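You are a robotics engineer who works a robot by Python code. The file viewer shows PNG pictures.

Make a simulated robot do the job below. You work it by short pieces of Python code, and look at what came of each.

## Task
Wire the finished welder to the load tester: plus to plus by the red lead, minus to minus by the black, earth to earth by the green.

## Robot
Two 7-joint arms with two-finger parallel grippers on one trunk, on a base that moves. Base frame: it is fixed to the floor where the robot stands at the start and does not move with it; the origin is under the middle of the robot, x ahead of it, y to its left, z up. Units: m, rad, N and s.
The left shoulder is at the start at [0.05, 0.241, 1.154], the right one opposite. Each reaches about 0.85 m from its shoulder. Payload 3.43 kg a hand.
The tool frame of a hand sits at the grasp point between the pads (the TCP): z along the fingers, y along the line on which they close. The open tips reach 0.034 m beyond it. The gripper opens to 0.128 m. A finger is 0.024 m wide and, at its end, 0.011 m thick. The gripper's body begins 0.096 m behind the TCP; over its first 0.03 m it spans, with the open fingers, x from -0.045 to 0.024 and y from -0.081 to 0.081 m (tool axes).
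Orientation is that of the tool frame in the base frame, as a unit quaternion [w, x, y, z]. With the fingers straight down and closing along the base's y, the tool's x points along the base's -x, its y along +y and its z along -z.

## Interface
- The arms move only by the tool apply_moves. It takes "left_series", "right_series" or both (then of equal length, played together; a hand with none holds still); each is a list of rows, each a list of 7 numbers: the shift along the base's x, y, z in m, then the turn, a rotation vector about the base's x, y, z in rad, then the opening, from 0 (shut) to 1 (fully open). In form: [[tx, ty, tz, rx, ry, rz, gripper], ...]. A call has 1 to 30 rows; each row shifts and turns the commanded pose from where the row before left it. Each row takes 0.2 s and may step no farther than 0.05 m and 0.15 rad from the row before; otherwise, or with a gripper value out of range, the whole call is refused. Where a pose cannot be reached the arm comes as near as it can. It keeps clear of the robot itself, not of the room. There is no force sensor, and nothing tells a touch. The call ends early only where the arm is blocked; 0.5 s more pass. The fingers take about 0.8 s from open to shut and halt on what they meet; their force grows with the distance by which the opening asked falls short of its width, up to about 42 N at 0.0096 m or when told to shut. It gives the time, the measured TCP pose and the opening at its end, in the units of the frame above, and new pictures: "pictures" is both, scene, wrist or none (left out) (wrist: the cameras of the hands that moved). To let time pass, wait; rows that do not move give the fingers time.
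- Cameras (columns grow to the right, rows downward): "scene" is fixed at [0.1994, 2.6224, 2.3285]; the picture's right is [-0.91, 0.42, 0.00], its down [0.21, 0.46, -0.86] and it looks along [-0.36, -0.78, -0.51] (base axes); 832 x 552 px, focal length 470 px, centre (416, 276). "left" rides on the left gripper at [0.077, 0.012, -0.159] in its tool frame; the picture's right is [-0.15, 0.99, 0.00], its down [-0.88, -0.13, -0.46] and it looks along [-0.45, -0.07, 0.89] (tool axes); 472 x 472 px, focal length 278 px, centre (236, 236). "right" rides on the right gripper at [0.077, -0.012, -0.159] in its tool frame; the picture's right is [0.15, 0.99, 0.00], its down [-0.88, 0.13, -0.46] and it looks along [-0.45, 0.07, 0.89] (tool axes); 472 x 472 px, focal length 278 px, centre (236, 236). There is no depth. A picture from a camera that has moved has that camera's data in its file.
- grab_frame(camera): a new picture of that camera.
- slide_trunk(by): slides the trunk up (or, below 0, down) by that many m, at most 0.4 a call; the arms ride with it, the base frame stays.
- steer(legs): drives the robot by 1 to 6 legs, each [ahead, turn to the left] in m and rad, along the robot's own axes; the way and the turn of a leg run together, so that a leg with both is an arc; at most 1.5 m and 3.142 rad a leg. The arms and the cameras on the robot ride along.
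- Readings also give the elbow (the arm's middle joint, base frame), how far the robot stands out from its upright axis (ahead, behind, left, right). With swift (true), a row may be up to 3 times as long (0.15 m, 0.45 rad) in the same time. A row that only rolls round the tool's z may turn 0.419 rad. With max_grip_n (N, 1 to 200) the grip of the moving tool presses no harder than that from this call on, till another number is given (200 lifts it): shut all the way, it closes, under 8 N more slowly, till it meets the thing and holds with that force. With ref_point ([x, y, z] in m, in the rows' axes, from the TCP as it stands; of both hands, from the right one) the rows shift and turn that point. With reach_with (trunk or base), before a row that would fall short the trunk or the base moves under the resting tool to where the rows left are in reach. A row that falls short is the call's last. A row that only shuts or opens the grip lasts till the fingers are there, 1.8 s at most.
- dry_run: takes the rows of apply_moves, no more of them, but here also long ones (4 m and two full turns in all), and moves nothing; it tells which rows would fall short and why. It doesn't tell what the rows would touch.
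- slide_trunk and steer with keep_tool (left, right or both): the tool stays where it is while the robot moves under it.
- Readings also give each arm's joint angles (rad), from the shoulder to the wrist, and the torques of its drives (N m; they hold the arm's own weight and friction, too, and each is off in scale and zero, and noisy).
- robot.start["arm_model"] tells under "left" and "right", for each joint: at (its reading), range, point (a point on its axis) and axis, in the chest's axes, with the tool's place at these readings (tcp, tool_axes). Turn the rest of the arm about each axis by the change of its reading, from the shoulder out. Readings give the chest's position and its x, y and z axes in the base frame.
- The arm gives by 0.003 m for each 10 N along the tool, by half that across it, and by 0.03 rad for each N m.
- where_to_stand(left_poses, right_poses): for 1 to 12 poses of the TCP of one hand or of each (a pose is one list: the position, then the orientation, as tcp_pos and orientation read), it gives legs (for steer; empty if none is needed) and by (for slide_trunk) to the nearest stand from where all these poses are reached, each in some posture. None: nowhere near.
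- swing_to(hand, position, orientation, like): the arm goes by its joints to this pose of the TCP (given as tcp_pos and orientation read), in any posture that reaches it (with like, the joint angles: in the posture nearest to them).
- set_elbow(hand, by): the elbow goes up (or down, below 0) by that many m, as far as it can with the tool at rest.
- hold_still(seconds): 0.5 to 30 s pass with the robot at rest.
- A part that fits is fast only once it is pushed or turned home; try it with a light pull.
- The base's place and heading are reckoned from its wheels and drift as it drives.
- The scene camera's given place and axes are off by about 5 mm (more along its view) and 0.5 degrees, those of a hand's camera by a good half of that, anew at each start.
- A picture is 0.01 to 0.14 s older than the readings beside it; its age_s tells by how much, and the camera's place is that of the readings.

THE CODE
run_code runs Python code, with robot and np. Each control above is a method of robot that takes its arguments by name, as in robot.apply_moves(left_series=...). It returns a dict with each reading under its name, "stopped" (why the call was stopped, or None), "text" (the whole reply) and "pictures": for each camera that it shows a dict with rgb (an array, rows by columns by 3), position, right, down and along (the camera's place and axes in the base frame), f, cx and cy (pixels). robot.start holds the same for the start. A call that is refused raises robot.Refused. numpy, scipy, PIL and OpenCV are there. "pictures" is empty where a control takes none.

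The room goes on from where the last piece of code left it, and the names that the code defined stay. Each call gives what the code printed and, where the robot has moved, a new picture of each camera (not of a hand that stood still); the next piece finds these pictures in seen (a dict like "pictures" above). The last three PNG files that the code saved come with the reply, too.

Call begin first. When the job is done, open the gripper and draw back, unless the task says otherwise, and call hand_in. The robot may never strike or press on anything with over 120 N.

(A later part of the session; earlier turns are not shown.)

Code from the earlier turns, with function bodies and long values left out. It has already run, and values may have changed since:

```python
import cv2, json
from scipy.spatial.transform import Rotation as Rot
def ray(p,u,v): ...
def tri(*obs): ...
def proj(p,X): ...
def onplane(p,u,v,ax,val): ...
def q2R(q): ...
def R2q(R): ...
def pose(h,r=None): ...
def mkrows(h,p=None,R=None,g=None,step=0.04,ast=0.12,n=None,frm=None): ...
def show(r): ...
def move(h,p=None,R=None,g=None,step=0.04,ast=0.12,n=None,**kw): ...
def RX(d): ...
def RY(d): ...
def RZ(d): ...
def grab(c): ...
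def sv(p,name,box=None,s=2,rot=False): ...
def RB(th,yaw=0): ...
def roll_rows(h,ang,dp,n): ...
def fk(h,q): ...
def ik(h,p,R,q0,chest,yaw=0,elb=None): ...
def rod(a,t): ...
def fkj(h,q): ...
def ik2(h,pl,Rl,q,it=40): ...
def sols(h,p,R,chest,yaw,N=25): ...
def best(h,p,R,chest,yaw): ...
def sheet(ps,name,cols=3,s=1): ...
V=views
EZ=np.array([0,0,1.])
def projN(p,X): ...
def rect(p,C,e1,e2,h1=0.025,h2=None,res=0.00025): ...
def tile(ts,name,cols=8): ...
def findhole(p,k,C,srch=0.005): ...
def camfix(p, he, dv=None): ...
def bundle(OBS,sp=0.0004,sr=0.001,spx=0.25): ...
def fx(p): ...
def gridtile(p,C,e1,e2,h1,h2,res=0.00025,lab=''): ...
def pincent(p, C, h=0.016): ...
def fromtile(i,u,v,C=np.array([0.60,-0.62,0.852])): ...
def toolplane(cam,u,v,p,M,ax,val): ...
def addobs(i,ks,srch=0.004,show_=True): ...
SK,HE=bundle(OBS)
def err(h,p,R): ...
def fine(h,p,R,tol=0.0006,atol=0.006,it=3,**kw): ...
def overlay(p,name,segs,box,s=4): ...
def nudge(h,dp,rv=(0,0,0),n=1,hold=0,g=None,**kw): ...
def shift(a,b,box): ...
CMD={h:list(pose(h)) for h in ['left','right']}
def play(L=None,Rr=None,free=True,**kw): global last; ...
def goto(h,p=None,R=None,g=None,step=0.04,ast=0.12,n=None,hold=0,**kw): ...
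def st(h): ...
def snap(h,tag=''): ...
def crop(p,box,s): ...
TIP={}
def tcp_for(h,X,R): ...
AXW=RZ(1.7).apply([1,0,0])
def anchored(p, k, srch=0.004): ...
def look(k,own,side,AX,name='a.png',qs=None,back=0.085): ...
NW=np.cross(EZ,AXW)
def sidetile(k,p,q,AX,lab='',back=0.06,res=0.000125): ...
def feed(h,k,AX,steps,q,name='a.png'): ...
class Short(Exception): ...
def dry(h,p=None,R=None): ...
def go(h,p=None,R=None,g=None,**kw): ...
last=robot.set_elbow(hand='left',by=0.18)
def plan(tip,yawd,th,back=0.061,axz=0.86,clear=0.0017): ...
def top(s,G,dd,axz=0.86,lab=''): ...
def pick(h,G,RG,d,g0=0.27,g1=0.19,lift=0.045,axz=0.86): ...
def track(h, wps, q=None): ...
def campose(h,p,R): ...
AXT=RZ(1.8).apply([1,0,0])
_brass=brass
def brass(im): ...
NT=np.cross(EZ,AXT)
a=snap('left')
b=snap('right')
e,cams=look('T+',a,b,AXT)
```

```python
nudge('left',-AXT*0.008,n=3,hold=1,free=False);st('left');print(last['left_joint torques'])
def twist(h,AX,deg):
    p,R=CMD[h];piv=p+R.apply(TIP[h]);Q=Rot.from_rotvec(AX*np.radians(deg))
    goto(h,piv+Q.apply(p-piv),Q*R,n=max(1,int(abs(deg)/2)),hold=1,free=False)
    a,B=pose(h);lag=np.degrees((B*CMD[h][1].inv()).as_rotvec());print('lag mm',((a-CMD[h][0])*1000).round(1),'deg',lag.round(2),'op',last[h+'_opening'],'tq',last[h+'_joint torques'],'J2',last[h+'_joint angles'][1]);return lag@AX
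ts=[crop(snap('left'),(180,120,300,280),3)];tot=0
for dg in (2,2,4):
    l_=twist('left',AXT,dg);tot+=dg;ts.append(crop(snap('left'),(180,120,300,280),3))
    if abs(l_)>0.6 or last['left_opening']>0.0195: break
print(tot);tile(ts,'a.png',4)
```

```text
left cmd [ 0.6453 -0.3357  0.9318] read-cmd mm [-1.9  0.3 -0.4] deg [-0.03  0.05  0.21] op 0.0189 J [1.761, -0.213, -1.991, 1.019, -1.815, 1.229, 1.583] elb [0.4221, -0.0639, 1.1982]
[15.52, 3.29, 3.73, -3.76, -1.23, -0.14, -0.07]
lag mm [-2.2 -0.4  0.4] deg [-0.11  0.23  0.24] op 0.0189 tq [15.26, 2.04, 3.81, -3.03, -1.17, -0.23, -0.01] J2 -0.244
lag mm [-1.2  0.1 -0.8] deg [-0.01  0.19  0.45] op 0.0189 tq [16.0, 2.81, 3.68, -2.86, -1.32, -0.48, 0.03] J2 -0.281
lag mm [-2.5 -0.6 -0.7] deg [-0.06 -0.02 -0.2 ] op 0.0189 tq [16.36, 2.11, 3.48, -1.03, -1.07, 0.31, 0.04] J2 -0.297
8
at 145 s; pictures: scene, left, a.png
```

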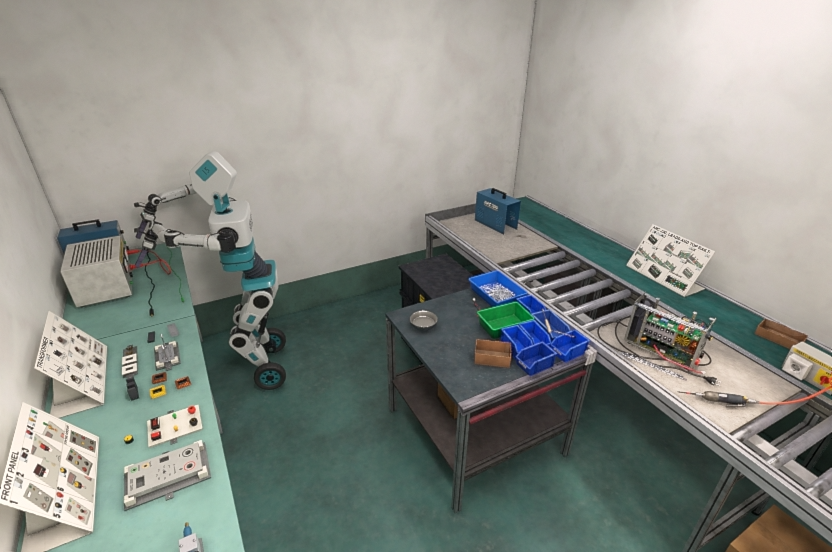

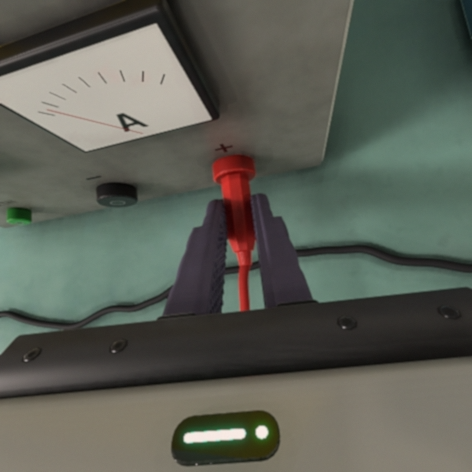

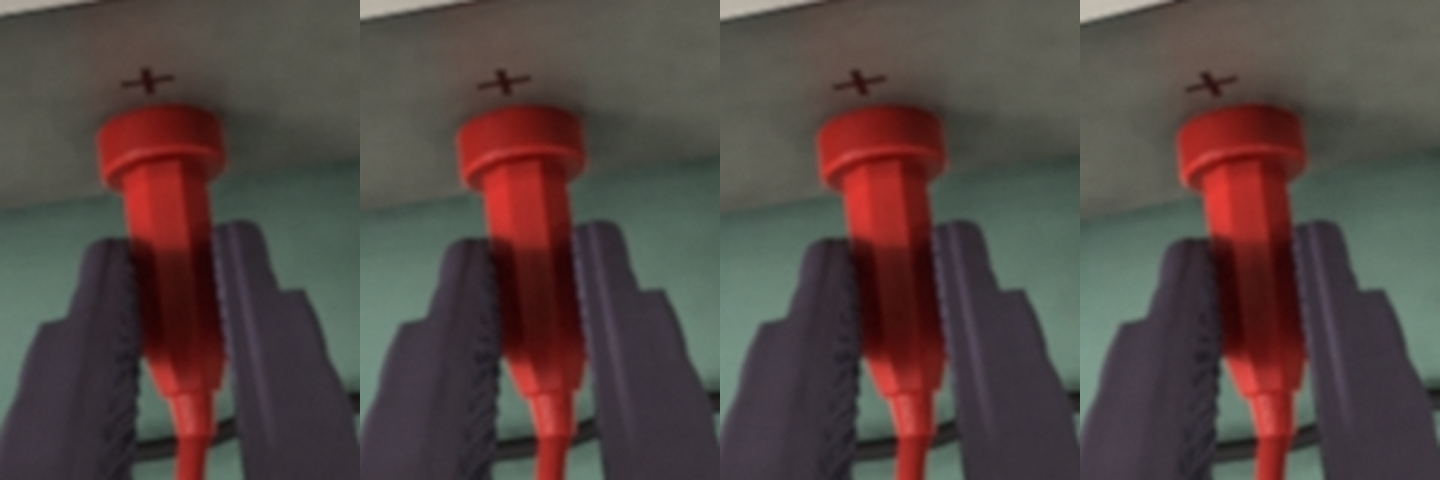

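```python
twist('left',AXT,-8)
nudge('left',AXT*0.006,n=3,hold=1,free=False);nudge('left',-AXT*0.007,n=3,hold=1,free=False);st('left')
def release(h,AX,g1=0.17,g2=0.32,up=0.06):
    nudge(h,(0,0,0),g=g1,hold=1,free=False);nudge(h,(0,0,0),g=g2,hold=1,free=False);a1=snap(h)
    nudge(h,-AX*0.015+EZ*up,n=4,hold=1);st(h);a2=snap(h)
    tile([crop(a1,(165,100,315,280),4),crop(a2,(165,100,315,280),4)],'a.png',2)
release('left',AXT)
sv(grab('scene'),'b.png',(100,200,240,340),6)
```

```text
lag mm [-2.3  1.3 -1.4] deg [-0.15  0.3  -0.19] op 0.0189 tq [16.3, 2.35, 4.48, -1.34, -1.66, -0.07, 0.06] J2 -0.161
left OFF TRACK [-8.1  0.8 -1.1] [-0.3  0.7  0.1] ["left joints allow a turn about the tool's z of: [4.538, -1.745]"]
left cmd [ 0.6443 -0.3357  0.9318] read-cmd mm [-1.4  1.3 -1.5] deg [-0.22  0.16  0.03] op 0.0189 J [1.58, -0.161, -1.672, 1.025, -2.138, 1.41, 1.501] elb [0.4326, -0.0469, 1.1467]
left cmd [ 0.6289 -0.3361  0.9918] read-cmd mm [-1.8  0.7 -0.3] deg [-0.11  0.04 -0.15] op 0.0411 J [1.667, -0.147, -1.616, 1.091, -2.086, 1.504, 1.497] elb [0.4325, -0.0473, 1.1804]
at 151 s; pictures: scene, left, a.png, b.png
```

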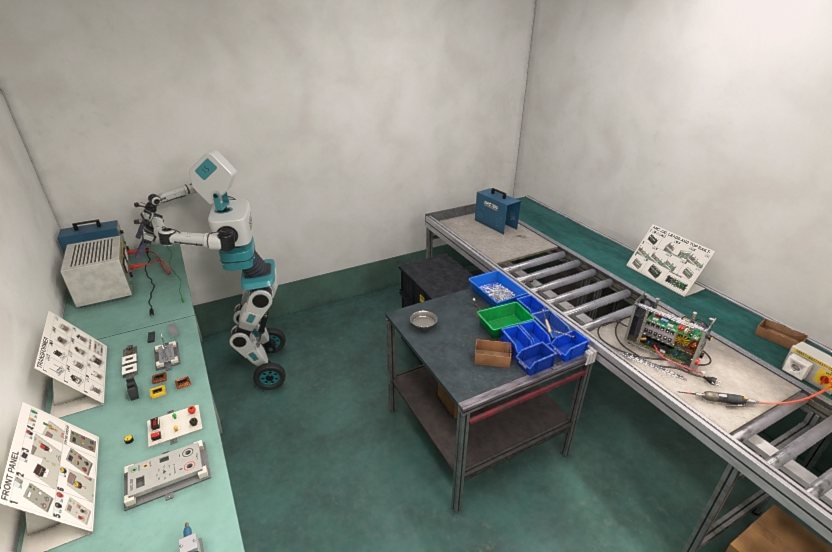

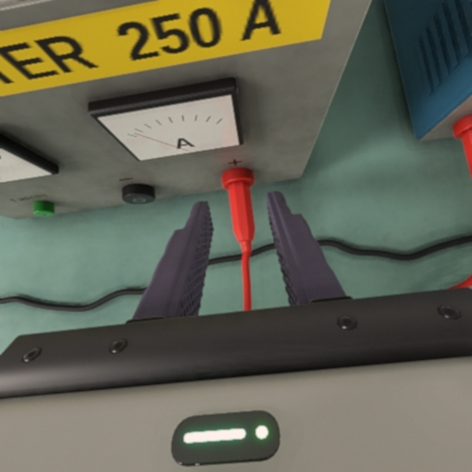

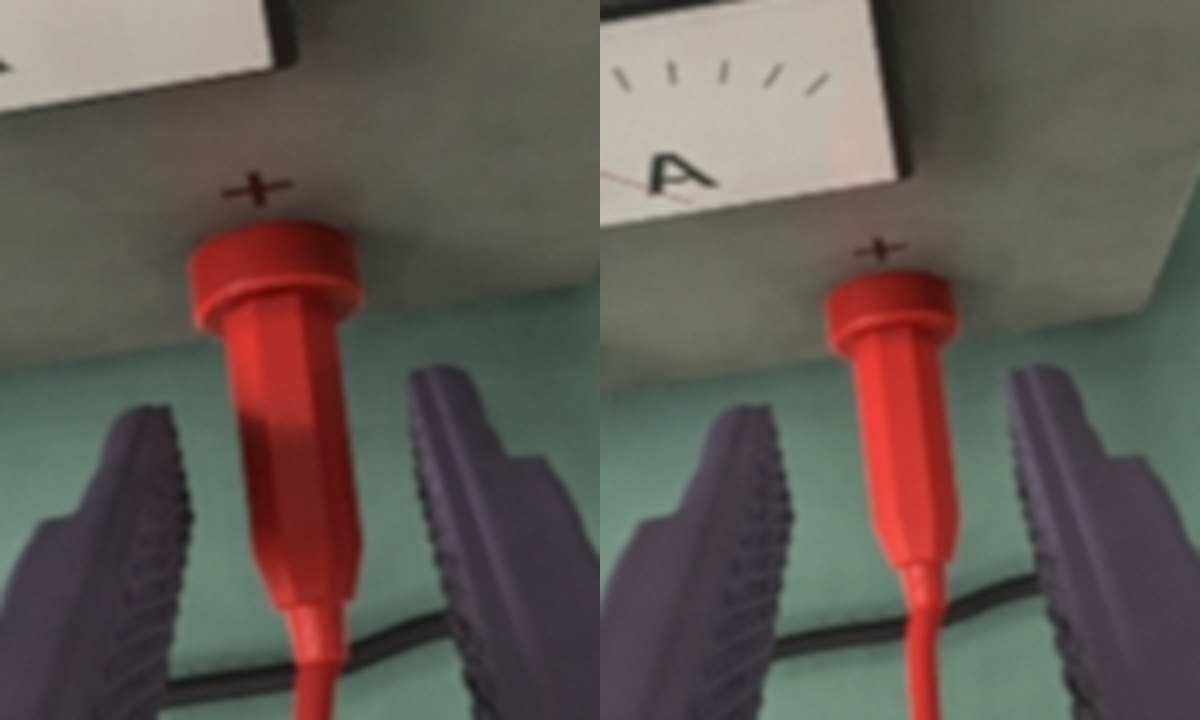

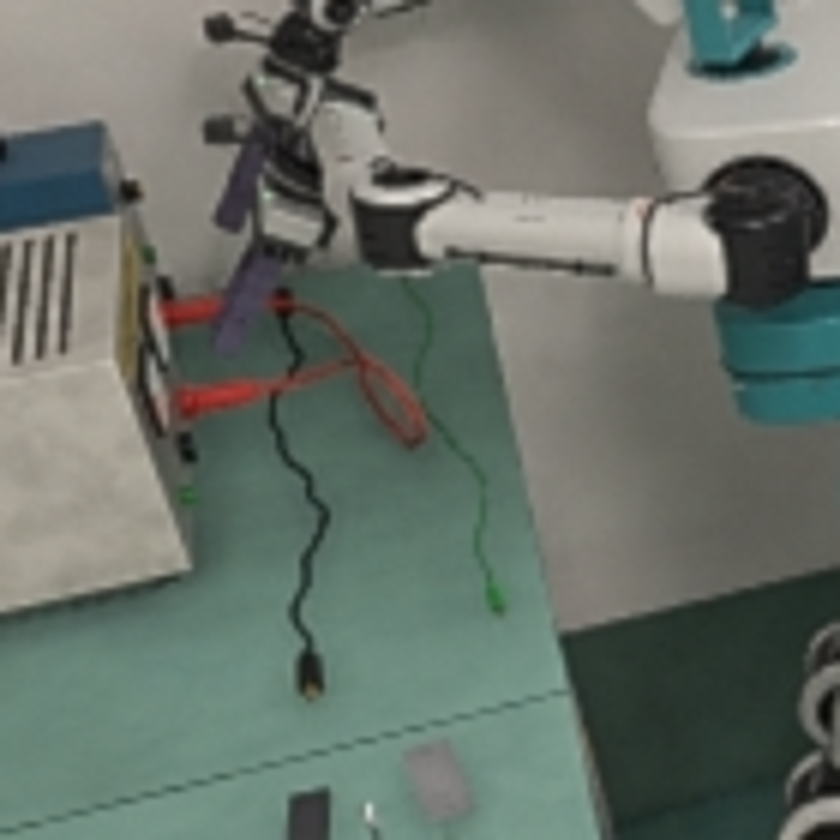

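```python
go('left',[0.58,-0.28,1.10],RB(36,0),g=1.0)
go('left',[0.46,-0.18,1.12],RB(38,-35),hold=1);l1=snap('left')
go('right',[0.56,-0.56,1.06],RB(35,-25),g=0.3)
print('knob',tri((fx(V[4]),286,71),(fx(V[6]),313,94),(fx(V[5]),307,79)))
sv(l1,'a.png',(0,0,472,330),2.5);s_=grab('scene');sv(s_,'b.png',(100,200,240,340),6)
```

```text
left cmd [ 0.5799 -0.2798  1.0998] read-cmd mm [-0.5  0.8 -0.6] deg [-0.03 -0.    0.09] op 0.1272 J [1.85, 0.054, -1.468, 1.445, -1.943, 1.728, 1.536] elb [0.4409, 0.0171, 1.2419]
left cmd [ 0.4601 -0.18    1.1203] read-cmd mm [0.5 0.2 1.2] deg [-0.    0.14 -0.18] op 0.1272 J [1.824, 0.578, -1.222, 2.232, -1.737, 1.62, 1.251] elb [0.4346, 0.1773, 1.2267]
right cmd [ 0.5602 -0.5602  1.0601] read-cmd mm [ 0.6 -0.6  0.4] deg [-0.02 -0.16 -0.34] op 0.0383 J [2.224, 0.871, -2.115, 1.78, -1.735, 1.175, 1.15] elb [0.1771, -0.6484, 1.2743]
knob (array([ 0.7148, -0.5985,  1.0319]), array([0.0004, 0.0001, 0.0003]))
at 157 s; pictures: scene, right, left, a.png, b.png
```

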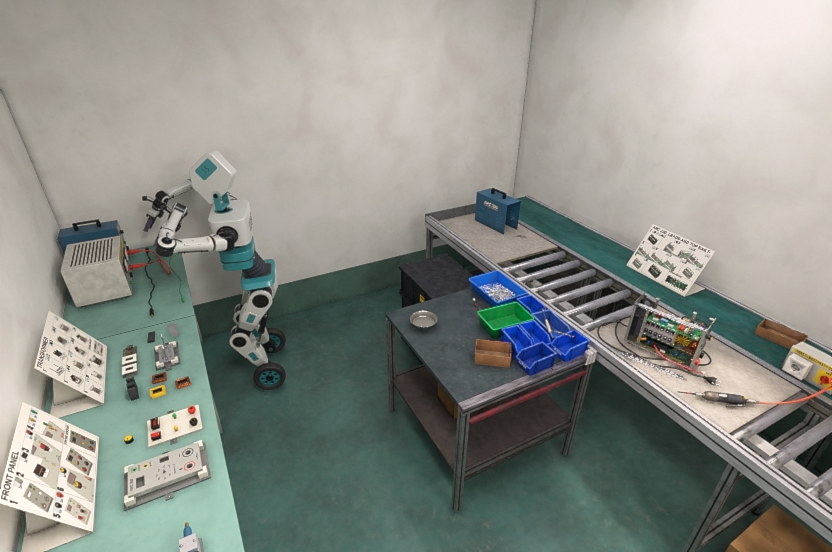

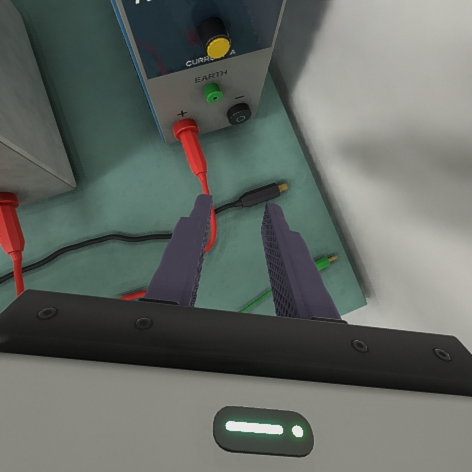

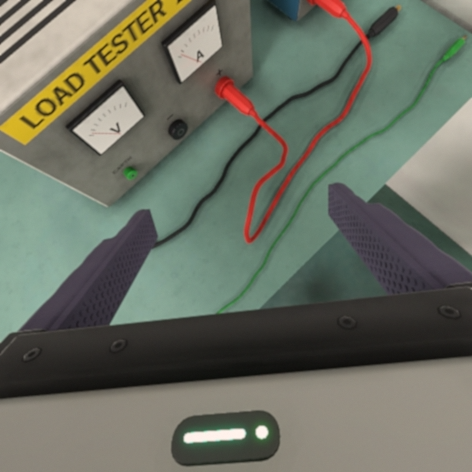

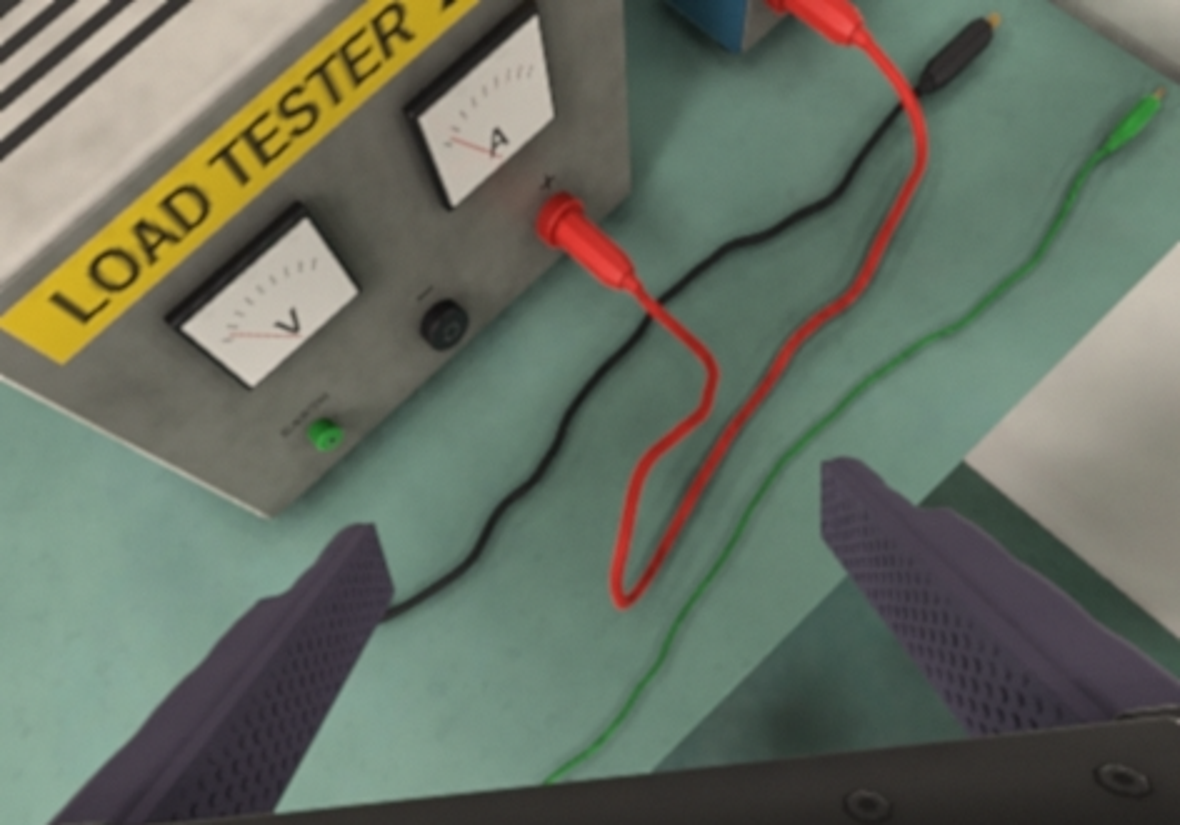

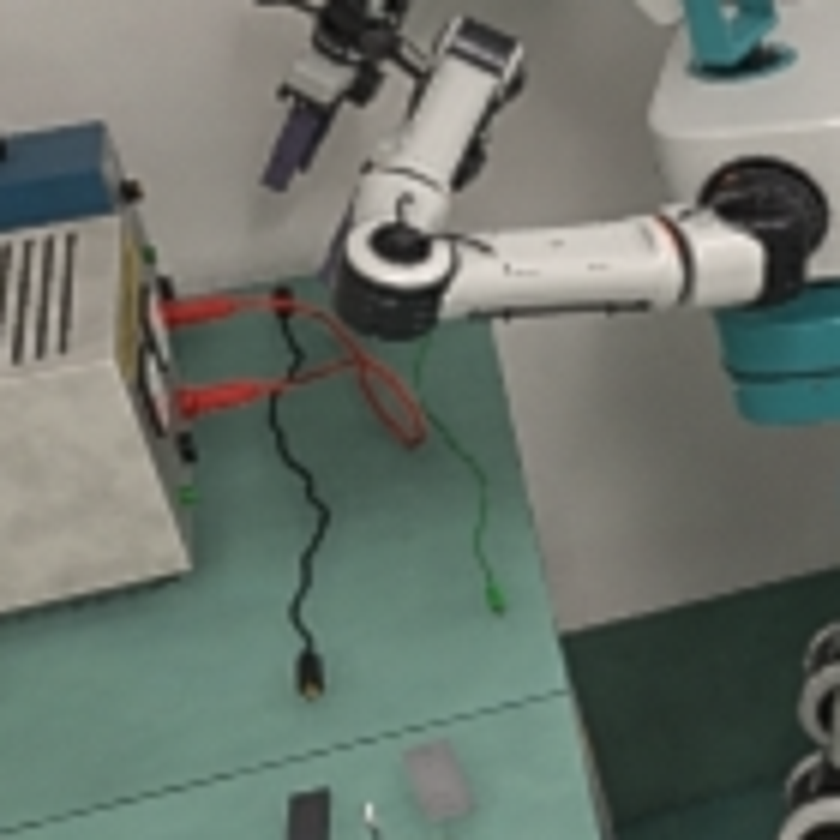

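```python
G,RG,d,TIP['right']=plan([0.627,-0.6755],-88,40)
track('right',[([0.60,-0.60,1.0],RB(40,-70)),(G+[0,0,0.04],RG),(G,RG)])
go('right',[0.60,-0.60,1.0],RB(40,-70),g=0.29)
go('right',G+[-0.0,0,0.04],RG,step=0.015,hold=1)
s0=snap('right');tile([top(s0,G,d)],'a.png',1)
```

```text
[ 0.6 -0.6  1. ] [ 1.99  0.48 -2.2   1.33 -1.79  1.42  1.84] elb [ 0.28  -0.569  1.257] wrist [ 0.548 -0.457  1.181] min elb y -0.642
[ 0.625 -0.615  0.925] [ 1.72  0.24 -2.2   0.8  -1.72  1.46  1.91] elb [ 0.333 -0.51   1.186] wrist [ 0.619 -0.463  1.106] min elb y -0.642
[ 0.625 -0.615  0.885] [ 1.64  0.22 -2.21  0.75 -1.74  1.4   1.93] elb [ 0.337 -0.504  1.162] wrist [ 0.62  -0.463  1.066] min elb y -0.642
right cmd [ 0.6    -0.6001  0.9999] read-cmd mm [ 0.1 -0.3 -0.5] deg [0.38 0.01 0.03] op 0.0374 J [1.993, 0.482, -2.196, 1.337, -1.789, 1.417, 1.841] elb [0.2812, -0.57, 1.2568]
right cmd [ 0.6247 -0.6144  0.9253] read-cmd mm [-0.5  0.7 -0.8] deg [ 0.12  0.17 -0.01] op 0.0374 J [1.717, 0.246, -2.19, 0.812, -1.73, 1.463, 1.909] elb [0.3365, -0.509, 1.184]
at 160 s; pictures: scene, right, a.png
```

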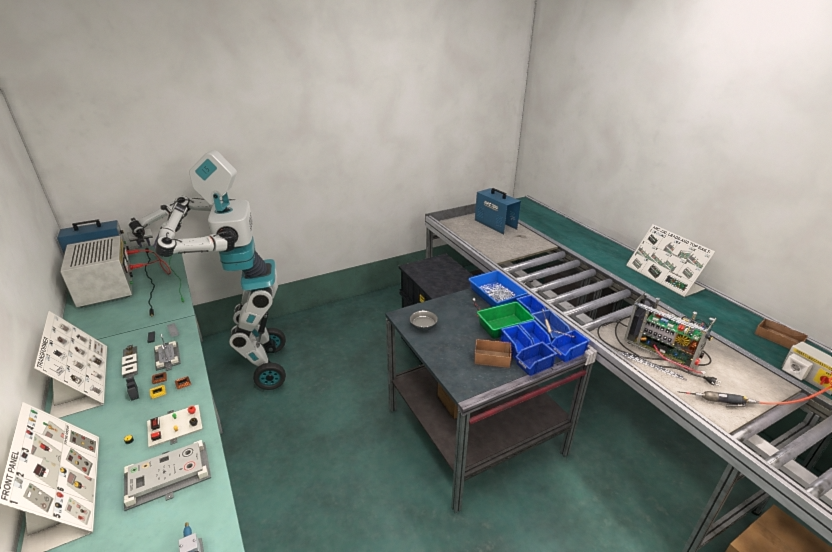

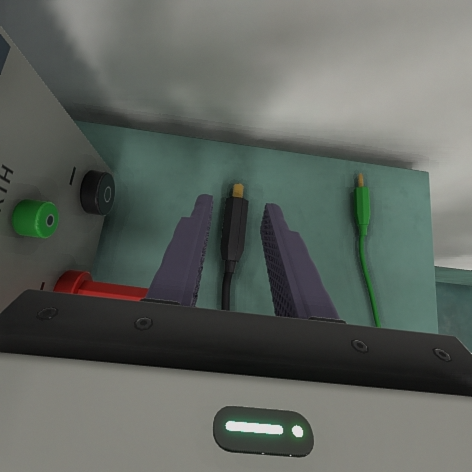

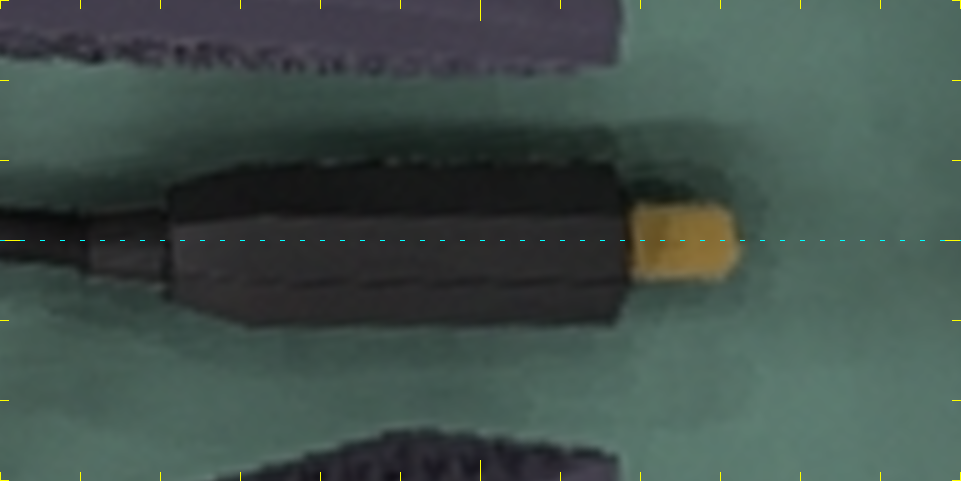

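```python
pick('right',G,RG,d,g0=0.26,lift=0.02)
sv(grab('left'),'c.png',(280,0,472,130),5)
```

```text
right cmd [ 0.6247 -0.6143  0.8932] read-cmd mm [-0.8  0.9 -0.8] deg [0.13 0.09 0.16] op 0.0335 J [1.627, 0.243, -2.133, 0.771, -1.808, 1.44, 1.929] elb [0.3354, -0.5105, 1.1611]
right cmd [ 0.6249 -0.6145  0.8855] read-cmd mm [0.5 0.5 0.3] deg [0.16 0.11 0.2 ] op 0.0335 J [1.609, 0.236, -2.135, 0.752, -1.81, 1.428, 1.927] elb [0.3371, -0.5088, 1.1595]
right cmd [ 0.6249 -0.6145  0.8855] read-cmd mm [0.3 0.5 0.2] deg [-0.12 -0.33  0.19] op 0.0191 J [1.614, 0.241, -2.138, 0.77, -1.817, 1.424, 1.943] elb [0.3385, -0.5108, 1.1577]
right cmd [ 0.6248 -0.6143  0.9053] read-cmd mm [-0.2  0.7 -0.5] deg [-0.01 -0.22  0.07] op 0.0191 J [1.651, 0.255, -2.129, 0.798, -1.81, 1.452, 1.932] elb [0.3363, -0.5121, 1.1684]
at 165 s; pictures: scene, right, a.png, b.png, c.png
```

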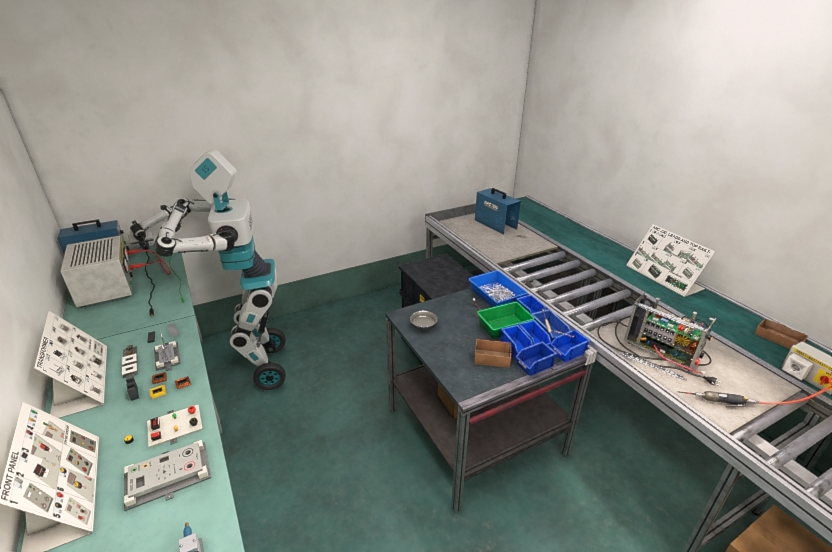

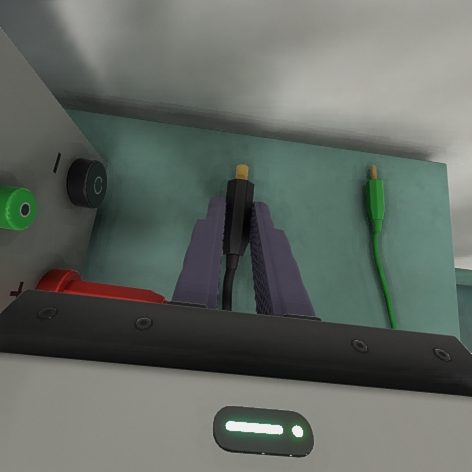

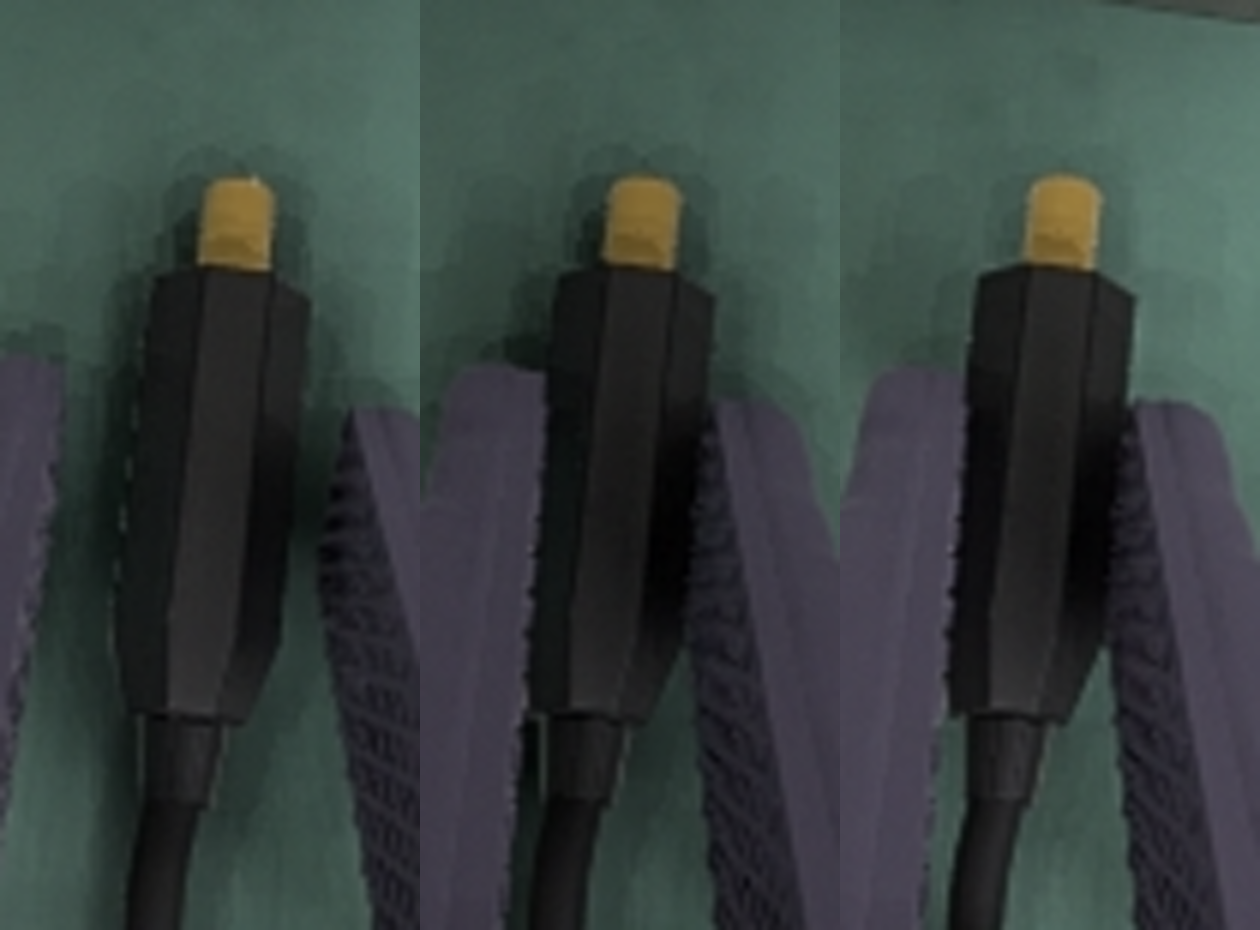

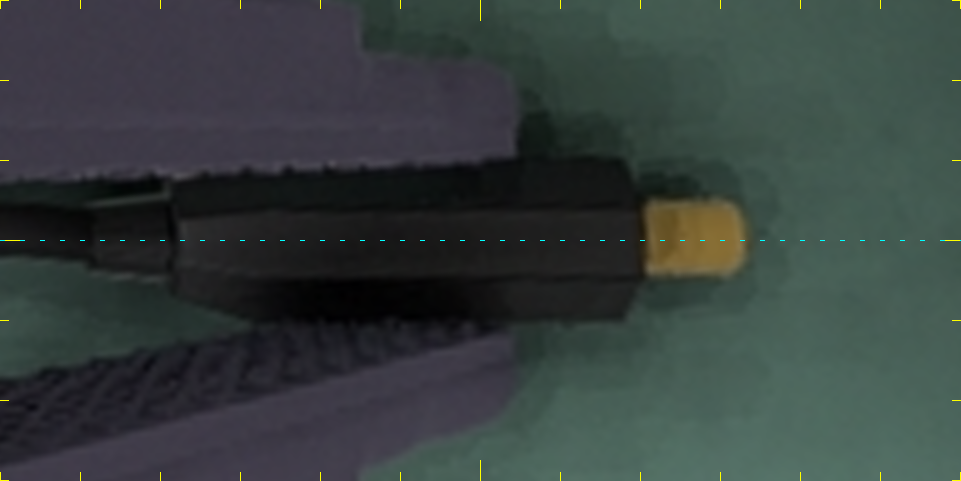

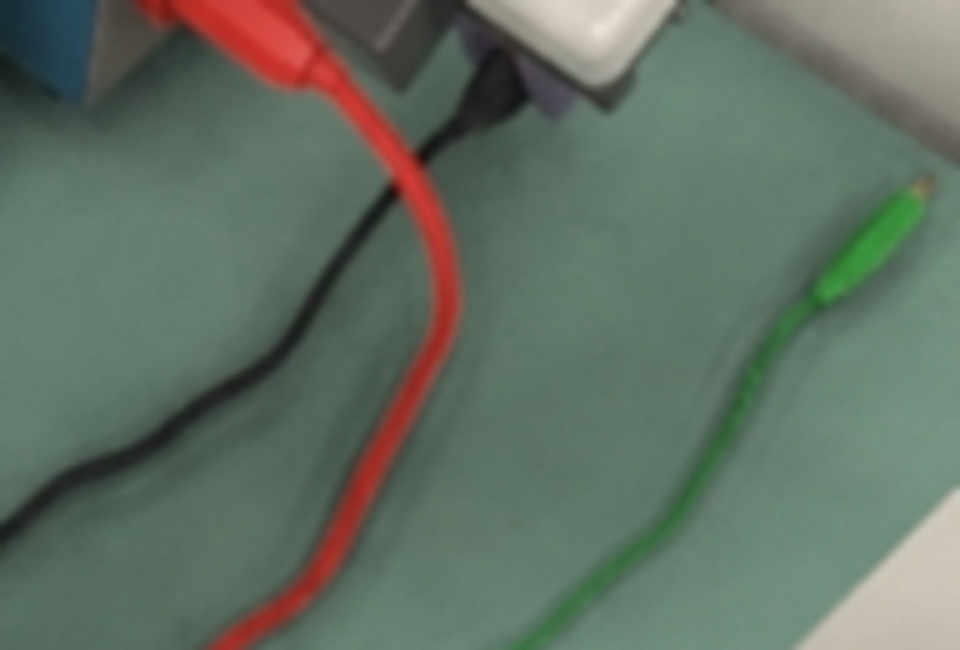

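```python
RI=RB(40,1.7);pre=tcp_for('right',SK['W-']-AXW*0.025,RI)
track('right',[([0.625,-0.625,0.912],RB(40,-45)),(pre,RI),(pre+AXW*0.04,RI)])
go('right',[0.625,-0.625,0.912],RB(40,-45),ast=0.08)
last=robot.set_elbow(hand='right',by=0.03);st('right')
track('right',[(pre,RI),(pre+AXW*0.04,RI)])
for p,R in [([0.60,-0.42,1.02],RB(65,-60)),([0.60,-0.45,1.01],RB(60,-62)),([0.62,-0.46,1.0],RB(60,-70))]:
    track('left',[(p,R)]);c=campose('left',p,R);print('cam',c['position'],proj(c,SK['W-']),proj(c,SK['WE']))
```

```text
[ 0.625 -0.625  0.912] [ 1.83  0.66 -2.21  1.42 -2.05  1.02  1.59] elb [ 0.259 -0.614  1.211] wrist [ 0.518 -0.518  1.093] min elb y -0.614
[ 0.634 -0.636  0.926] [ 1.82  0.92 -2.14  1.35 -1.46  0.56  0.2 ] elb [ 0.196 -0.662  1.196] wrist [ 0.482 -0.64   1.107] min elb y -0.662
[ 0.674 -0.635  0.926] [ 1.74  0.79 -2.07  1.14 -1.34  0.59  0.07] elb [ 0.232 -0.64   1.186] wrist [ 0.522 -0.639  1.107] min elb y -0.662
right cmd [ 0.625 -0.625  0.912] read-cmd mm [-0.2  0.3  0.2] deg [ 0.18  0.03 -0.13] op 0.0191 J [1.815, 0.668, -2.157, 1.417, -2.063, 1.051, 1.567] elb [0.2551, -0.6183, 1.2022]
right cmd [ 0.625 -0.625  0.912] read-cmd mm [-0.1  0.2  0.1] deg [ 0.14 -0.06 -0.11] op 0.0191 J [1.899, 0.606, -2.332, 1.414, -1.986, 0.955, 1.628] elb [0.2648, -0.6031, 1.2273]
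[ 0.634 -0.636  0.926] [ 1.88  0.89 -2.25  1.35 -1.4   0.51  0.2 ] elb [ 0.2   -0.659  1.208] wrist [ 0.482 -0.64   1.107] min elb y -0.659
[ 0.674 -0.635  0.926] [ 1.78  0.77 -2.16  1.14 -1.27  0.55  0.06] elb [ 0.235 -0.638  1.195] wrist [ 0.522 -0.639  1.107] min elb y -0.659
[ 0.6  -0.42  1.02] [ 1.41  0.22 -1.49  1.53 -2.45  0.66  0.82] elb [0.456 0.064 1.11 ] wrist [ 0.493 -0.235  1.12 ] min elb y 0
cam [ 0.5342 -0.3312  1.1572] [238.1995 155.7709] [220.7122 135.0534]
[ 0.6  -0.45  1.01] [ 1.45  0.1  -1.49  1.36 -2.26  0.67  0.65] elb [0.453 0.027 1.119] wrist [ 0.504 -0.269  1.128] min elb y 0
cam [ 0.5432 -0.3699  1.1562] [220.2754 148.3757] [198.9616 128.9296]
[ 0.62 -0.46  1.  ] [ 1.41  0.06 -1.45  1.16 -1.88  0.57  0.14] elb [0.45  0.015 1.11 ] wrist [ 0.55  -0.268  1.118] min elb y 0
cam [ 0.5749 -0.3728  1.1462] [208.5978 154.5994] [187.5771 135.7461]
at 169 s; pictures: scene, right
```

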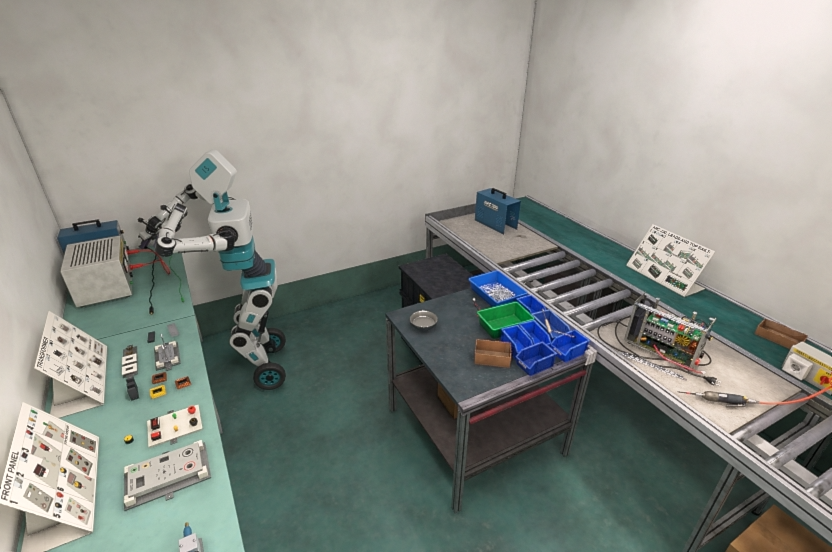

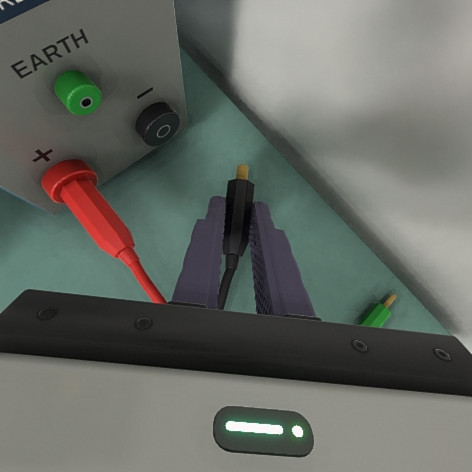

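```python
go('right',tcp_for('right',SK['W-']-AXW*0.02,RI),RI,ast=0.08,hold=1);print(last['stands out'])
go('left',[0.56,-0.33,1.08],RB(55,-55),g=0.3)
go('left',[0.605,-0.46,1.0],RB(60,-63),hold=1)
a=snap('right');b=snap('left');e,cams=look('W-',a,b,AXW,back=0.11)
```

```text
right cmd [ 0.6391 -0.6359  0.9256] read-cmd mm [ 0.   0.  -0.5] deg [-0.09  0.01 -0.03] op 0.0191 J [1.749, 0.92, -2.023, 1.319, -1.511, 0.609, 0.192] elb [0.1985, -0.6616, 1.182]
[0.712, 0.28, 0.461, 0.544]
left cmd [ 0.5597 -0.3301  1.0799] read-cmd mm [-1.3 -0.2 -0.2] deg [ 0.34 -0.11  0.4 ] op 0.0388 J [1.562, 0.398, -1.368, 1.861, -2.192, 1.058, 0.836] elb [0.4578, 0.1224, 1.1551]
left cmd [ 0.605  -0.4599  0.9999] read-cmd mm [ 0.1  0.4 -0.6] deg [ 0.07 -0.13  0.01] op 0.0388 J [1.417, 0.054, -1.47, 1.285, -2.224, 0.651, 0.559] elb [0.4487, 0.0142, 1.1075]
top: left offset -0.11 pin centre along -24.7 cc 0.88
side: up offset 1.27 pin centre along -26.2 cc 0.54
pin is left, up (mm): [-0.02  1.26]
at 174 s; pictures: scene, right, left, a.png
```

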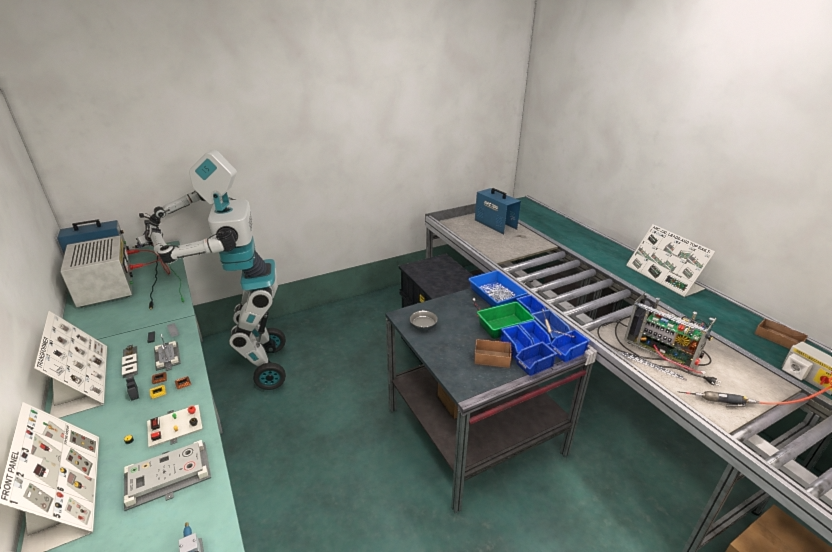

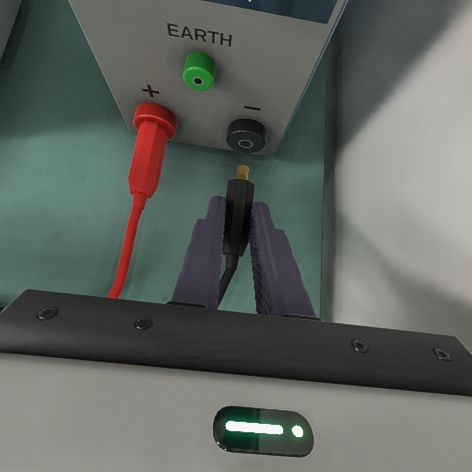

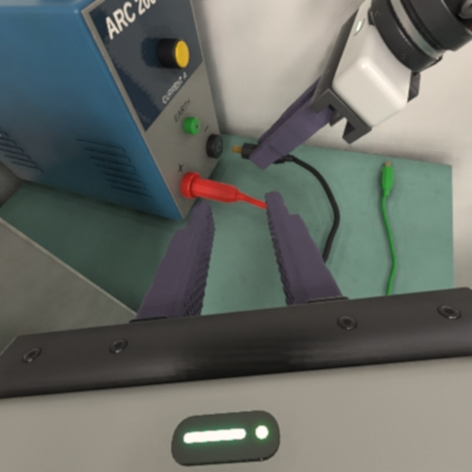

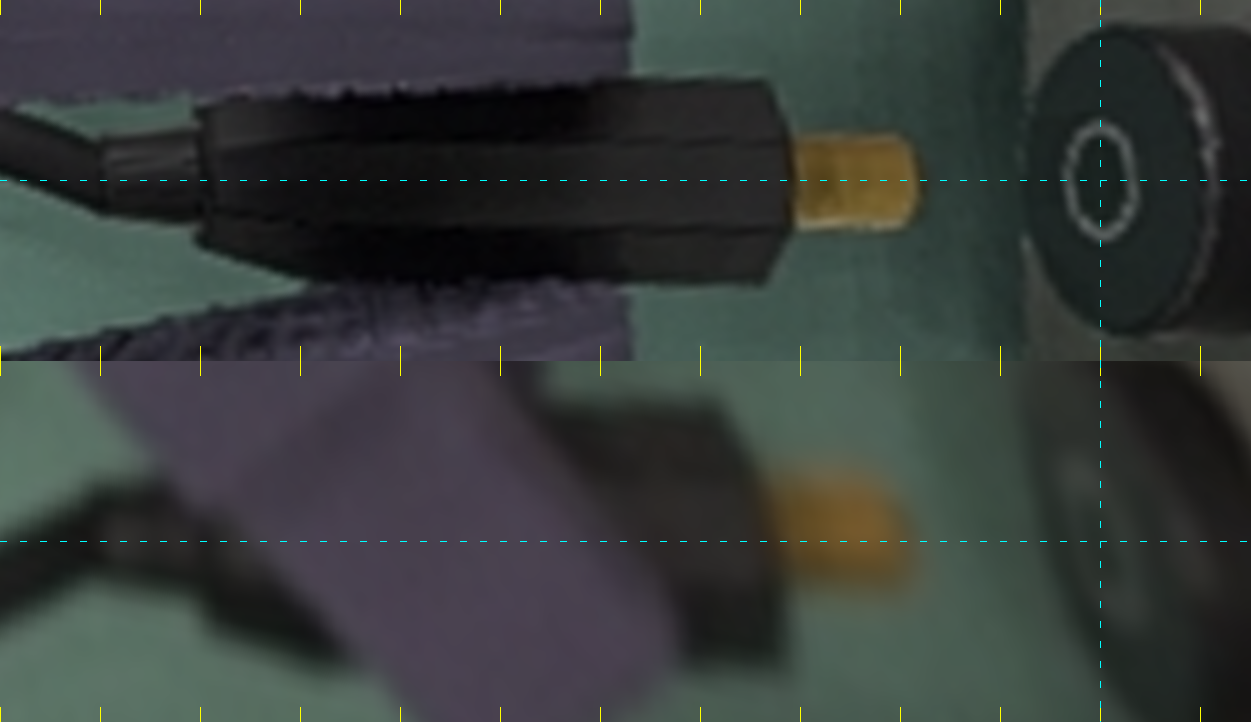

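```python
nudge('right',AXW*0.010-EZ*0.0006,n=2,hold=2);st('right')
a=snap('right');b=snap('left')
qb,cc=anchored(b,'WE');print(cc)
look('W-',a,b,AXW,name='b.png',qs=[anchored(a,'W-')[0],qb])
e,cams=look('W-',a,b,AXW)
```

```text
right cmd [ 0.6491 -0.6356  0.925 ] read-cmd mm [ 1.  -0.9  0.1] deg [-0.09  0.01 -0.03] op 0.0191 J [1.733, 0.885, -2.007, 1.269, -1.485, 0.618, 0.166] elb [0.2079, -0.6569, 1.1815]
0.9253278288589148
top: left offset -0.52 pin centre along -15.6 cc 0
side: up offset 0.36 pin centre along -16.2 cc 0
pin is left, up (mm): [-0.53 -0.15]
top: left offset -0.52 pin centre along -15.6 cc 0.83
side: up offset 0.45 pin centre along -16.0 cc 0.42
pin is left, up (mm): [-0.53 -0.05]
at 175 s; pictures: scene, right, b.png, a.png
```

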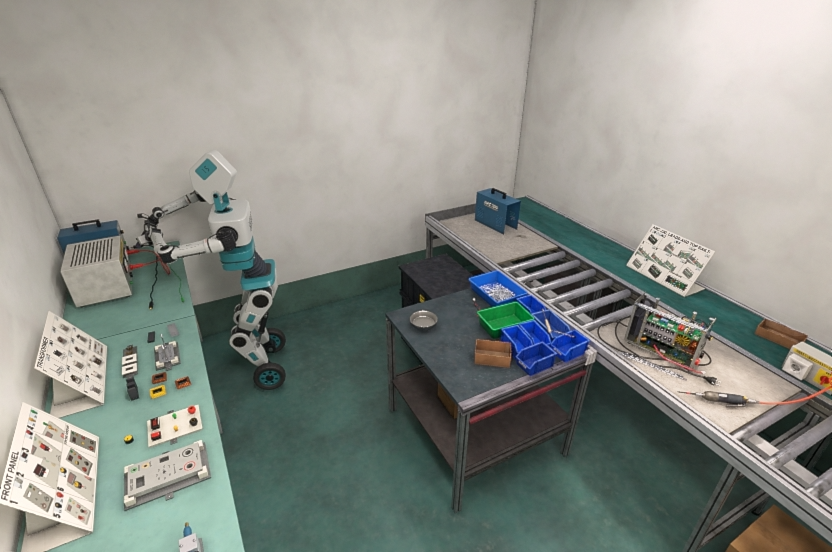

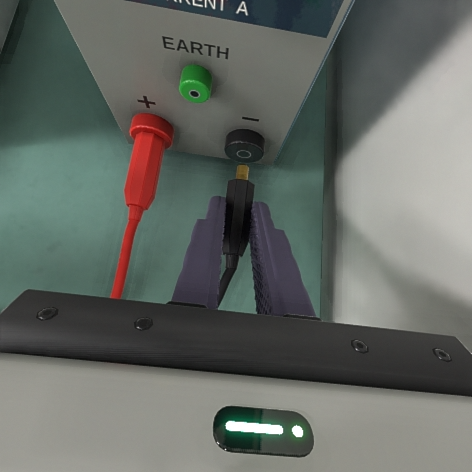

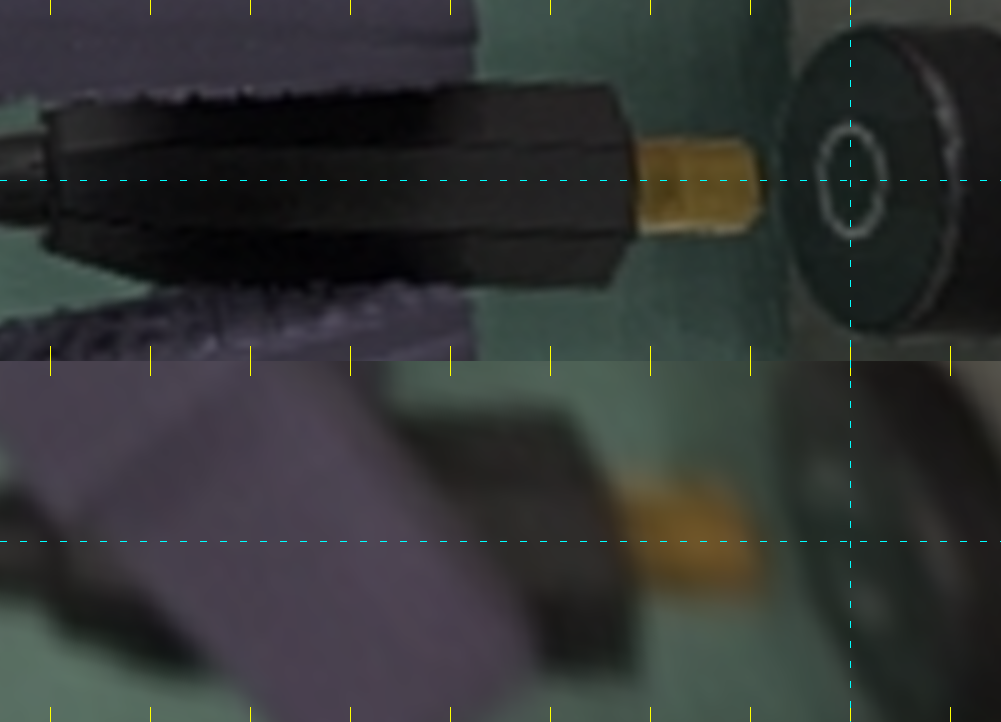

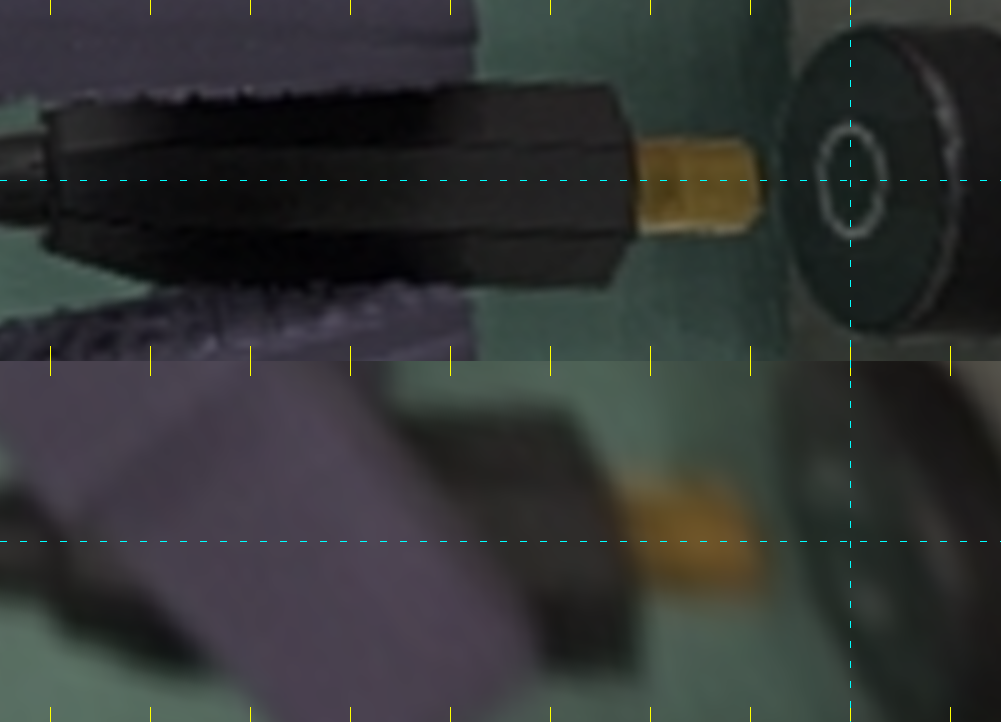

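```python
def feed(h,k,AX,steps,q,name='a.png',lim=0.009):
    o='left' if h=='right' else 'right';ts=[];t2=[]
    for s in steps:
        nudge(h,AX*s,n=max(1,int(np.ceil(abs(s)/0.002))),hold=1,free=False)
        p,R=pose(h);lag=(p-CMD[h][0]);tip=CMD[h][0]+CMD[h][1].apply(TIP[h])-SK[k]
        print('cmd depth',round(tip@AX*1000,1),'read depth',round((tip+lag)@AX*1000,1),'lag',(lag*1000).round(1),'tq',last[h+'_joint torques'][3:],'op',last[h+'_opening'])
        ts.append(sidetile(k,snap(o),q,AX,f'{tip@AX*1000:.1f}',res=0.00017));t2.append(crop(snap(h),(200,110,280,230),4))
        if last['stopped'] or -lag@AX>lim or (-lag@AX>0.005 and (tip+lag)@AX<0.004): print('guard');break
    tile(ts,name,3);tile(t2,'b.png',4)
nudge('right',AXW*0.004+0.0005*NW,hold=1)
feed('right','W-',AXW,[0.005,0.004,0.004,0.005,0.004,0.004,0.003,0.002],cams[1])
```

```text
cmd depth -1.0 read depth -1.1 lag [-0.2  1.  -0.4] tq [-1.59, -0.35, -0.76, -0.06] op 0.0191
cmd depth 3.0 read depth 2.9 lag [-0.2  0.6 -0.8] tq [-1.81, -0.34, -0.95, -0.12] op 0.0191
cmd depth 7.0 read depth 5.1 lag [-1.9 -0.2  0.9] tq [-1.6, -0.46, -1.27, -0.06] op 0.0191
cmd depth 12.0 read depth 10.1 lag [-1.9  0.1  0.9] tq [-1.86, -0.51, -1.45, -0.05] op 0.0191
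cmd depth 16.0 read depth 11.2 lag [-4.8 -0.   0.1] tq [-2.77, -0.55, -2.1, -0.11] op 0.0191
right OFF TRACK [-5.1 -0.5  1.6] [0.2 0.4 0.2] ["right joints allow a turn about the tool's z of: [3.142, -2.967]"]
cmd depth 20.0 read depth 14.9 lag [-5.1 -0.5  1.6] tq [-2.57, -0.65, -2.33, -0.03] op 0.0191
right OFF TRACK [-6.1  0.2  2. ] [0.1 0.7 0.2] ["right joints allow a turn about the tool's z of: [3.142, -2.967]"]
cmd depth 23.0 read depth 17.0 lag [-6.1  0.2  2. ] tq [-2.55, -0.73, -2.86, -0.05] op 0.0191
right OFF TRACK [-8.1  0.2  2.1] [0.1 0.7 0.2] ["right joints allow a turn about the tool's z of: [3.142, -2.967]"]
cmd depth 25.0 read depth 17.0 lag [-8.1  0.2  2.1] tq [-2.67, -0.76, -3.37, -0.03] op 0.0191
at 181 s; pictures: scene, right, a.png, b.png
```

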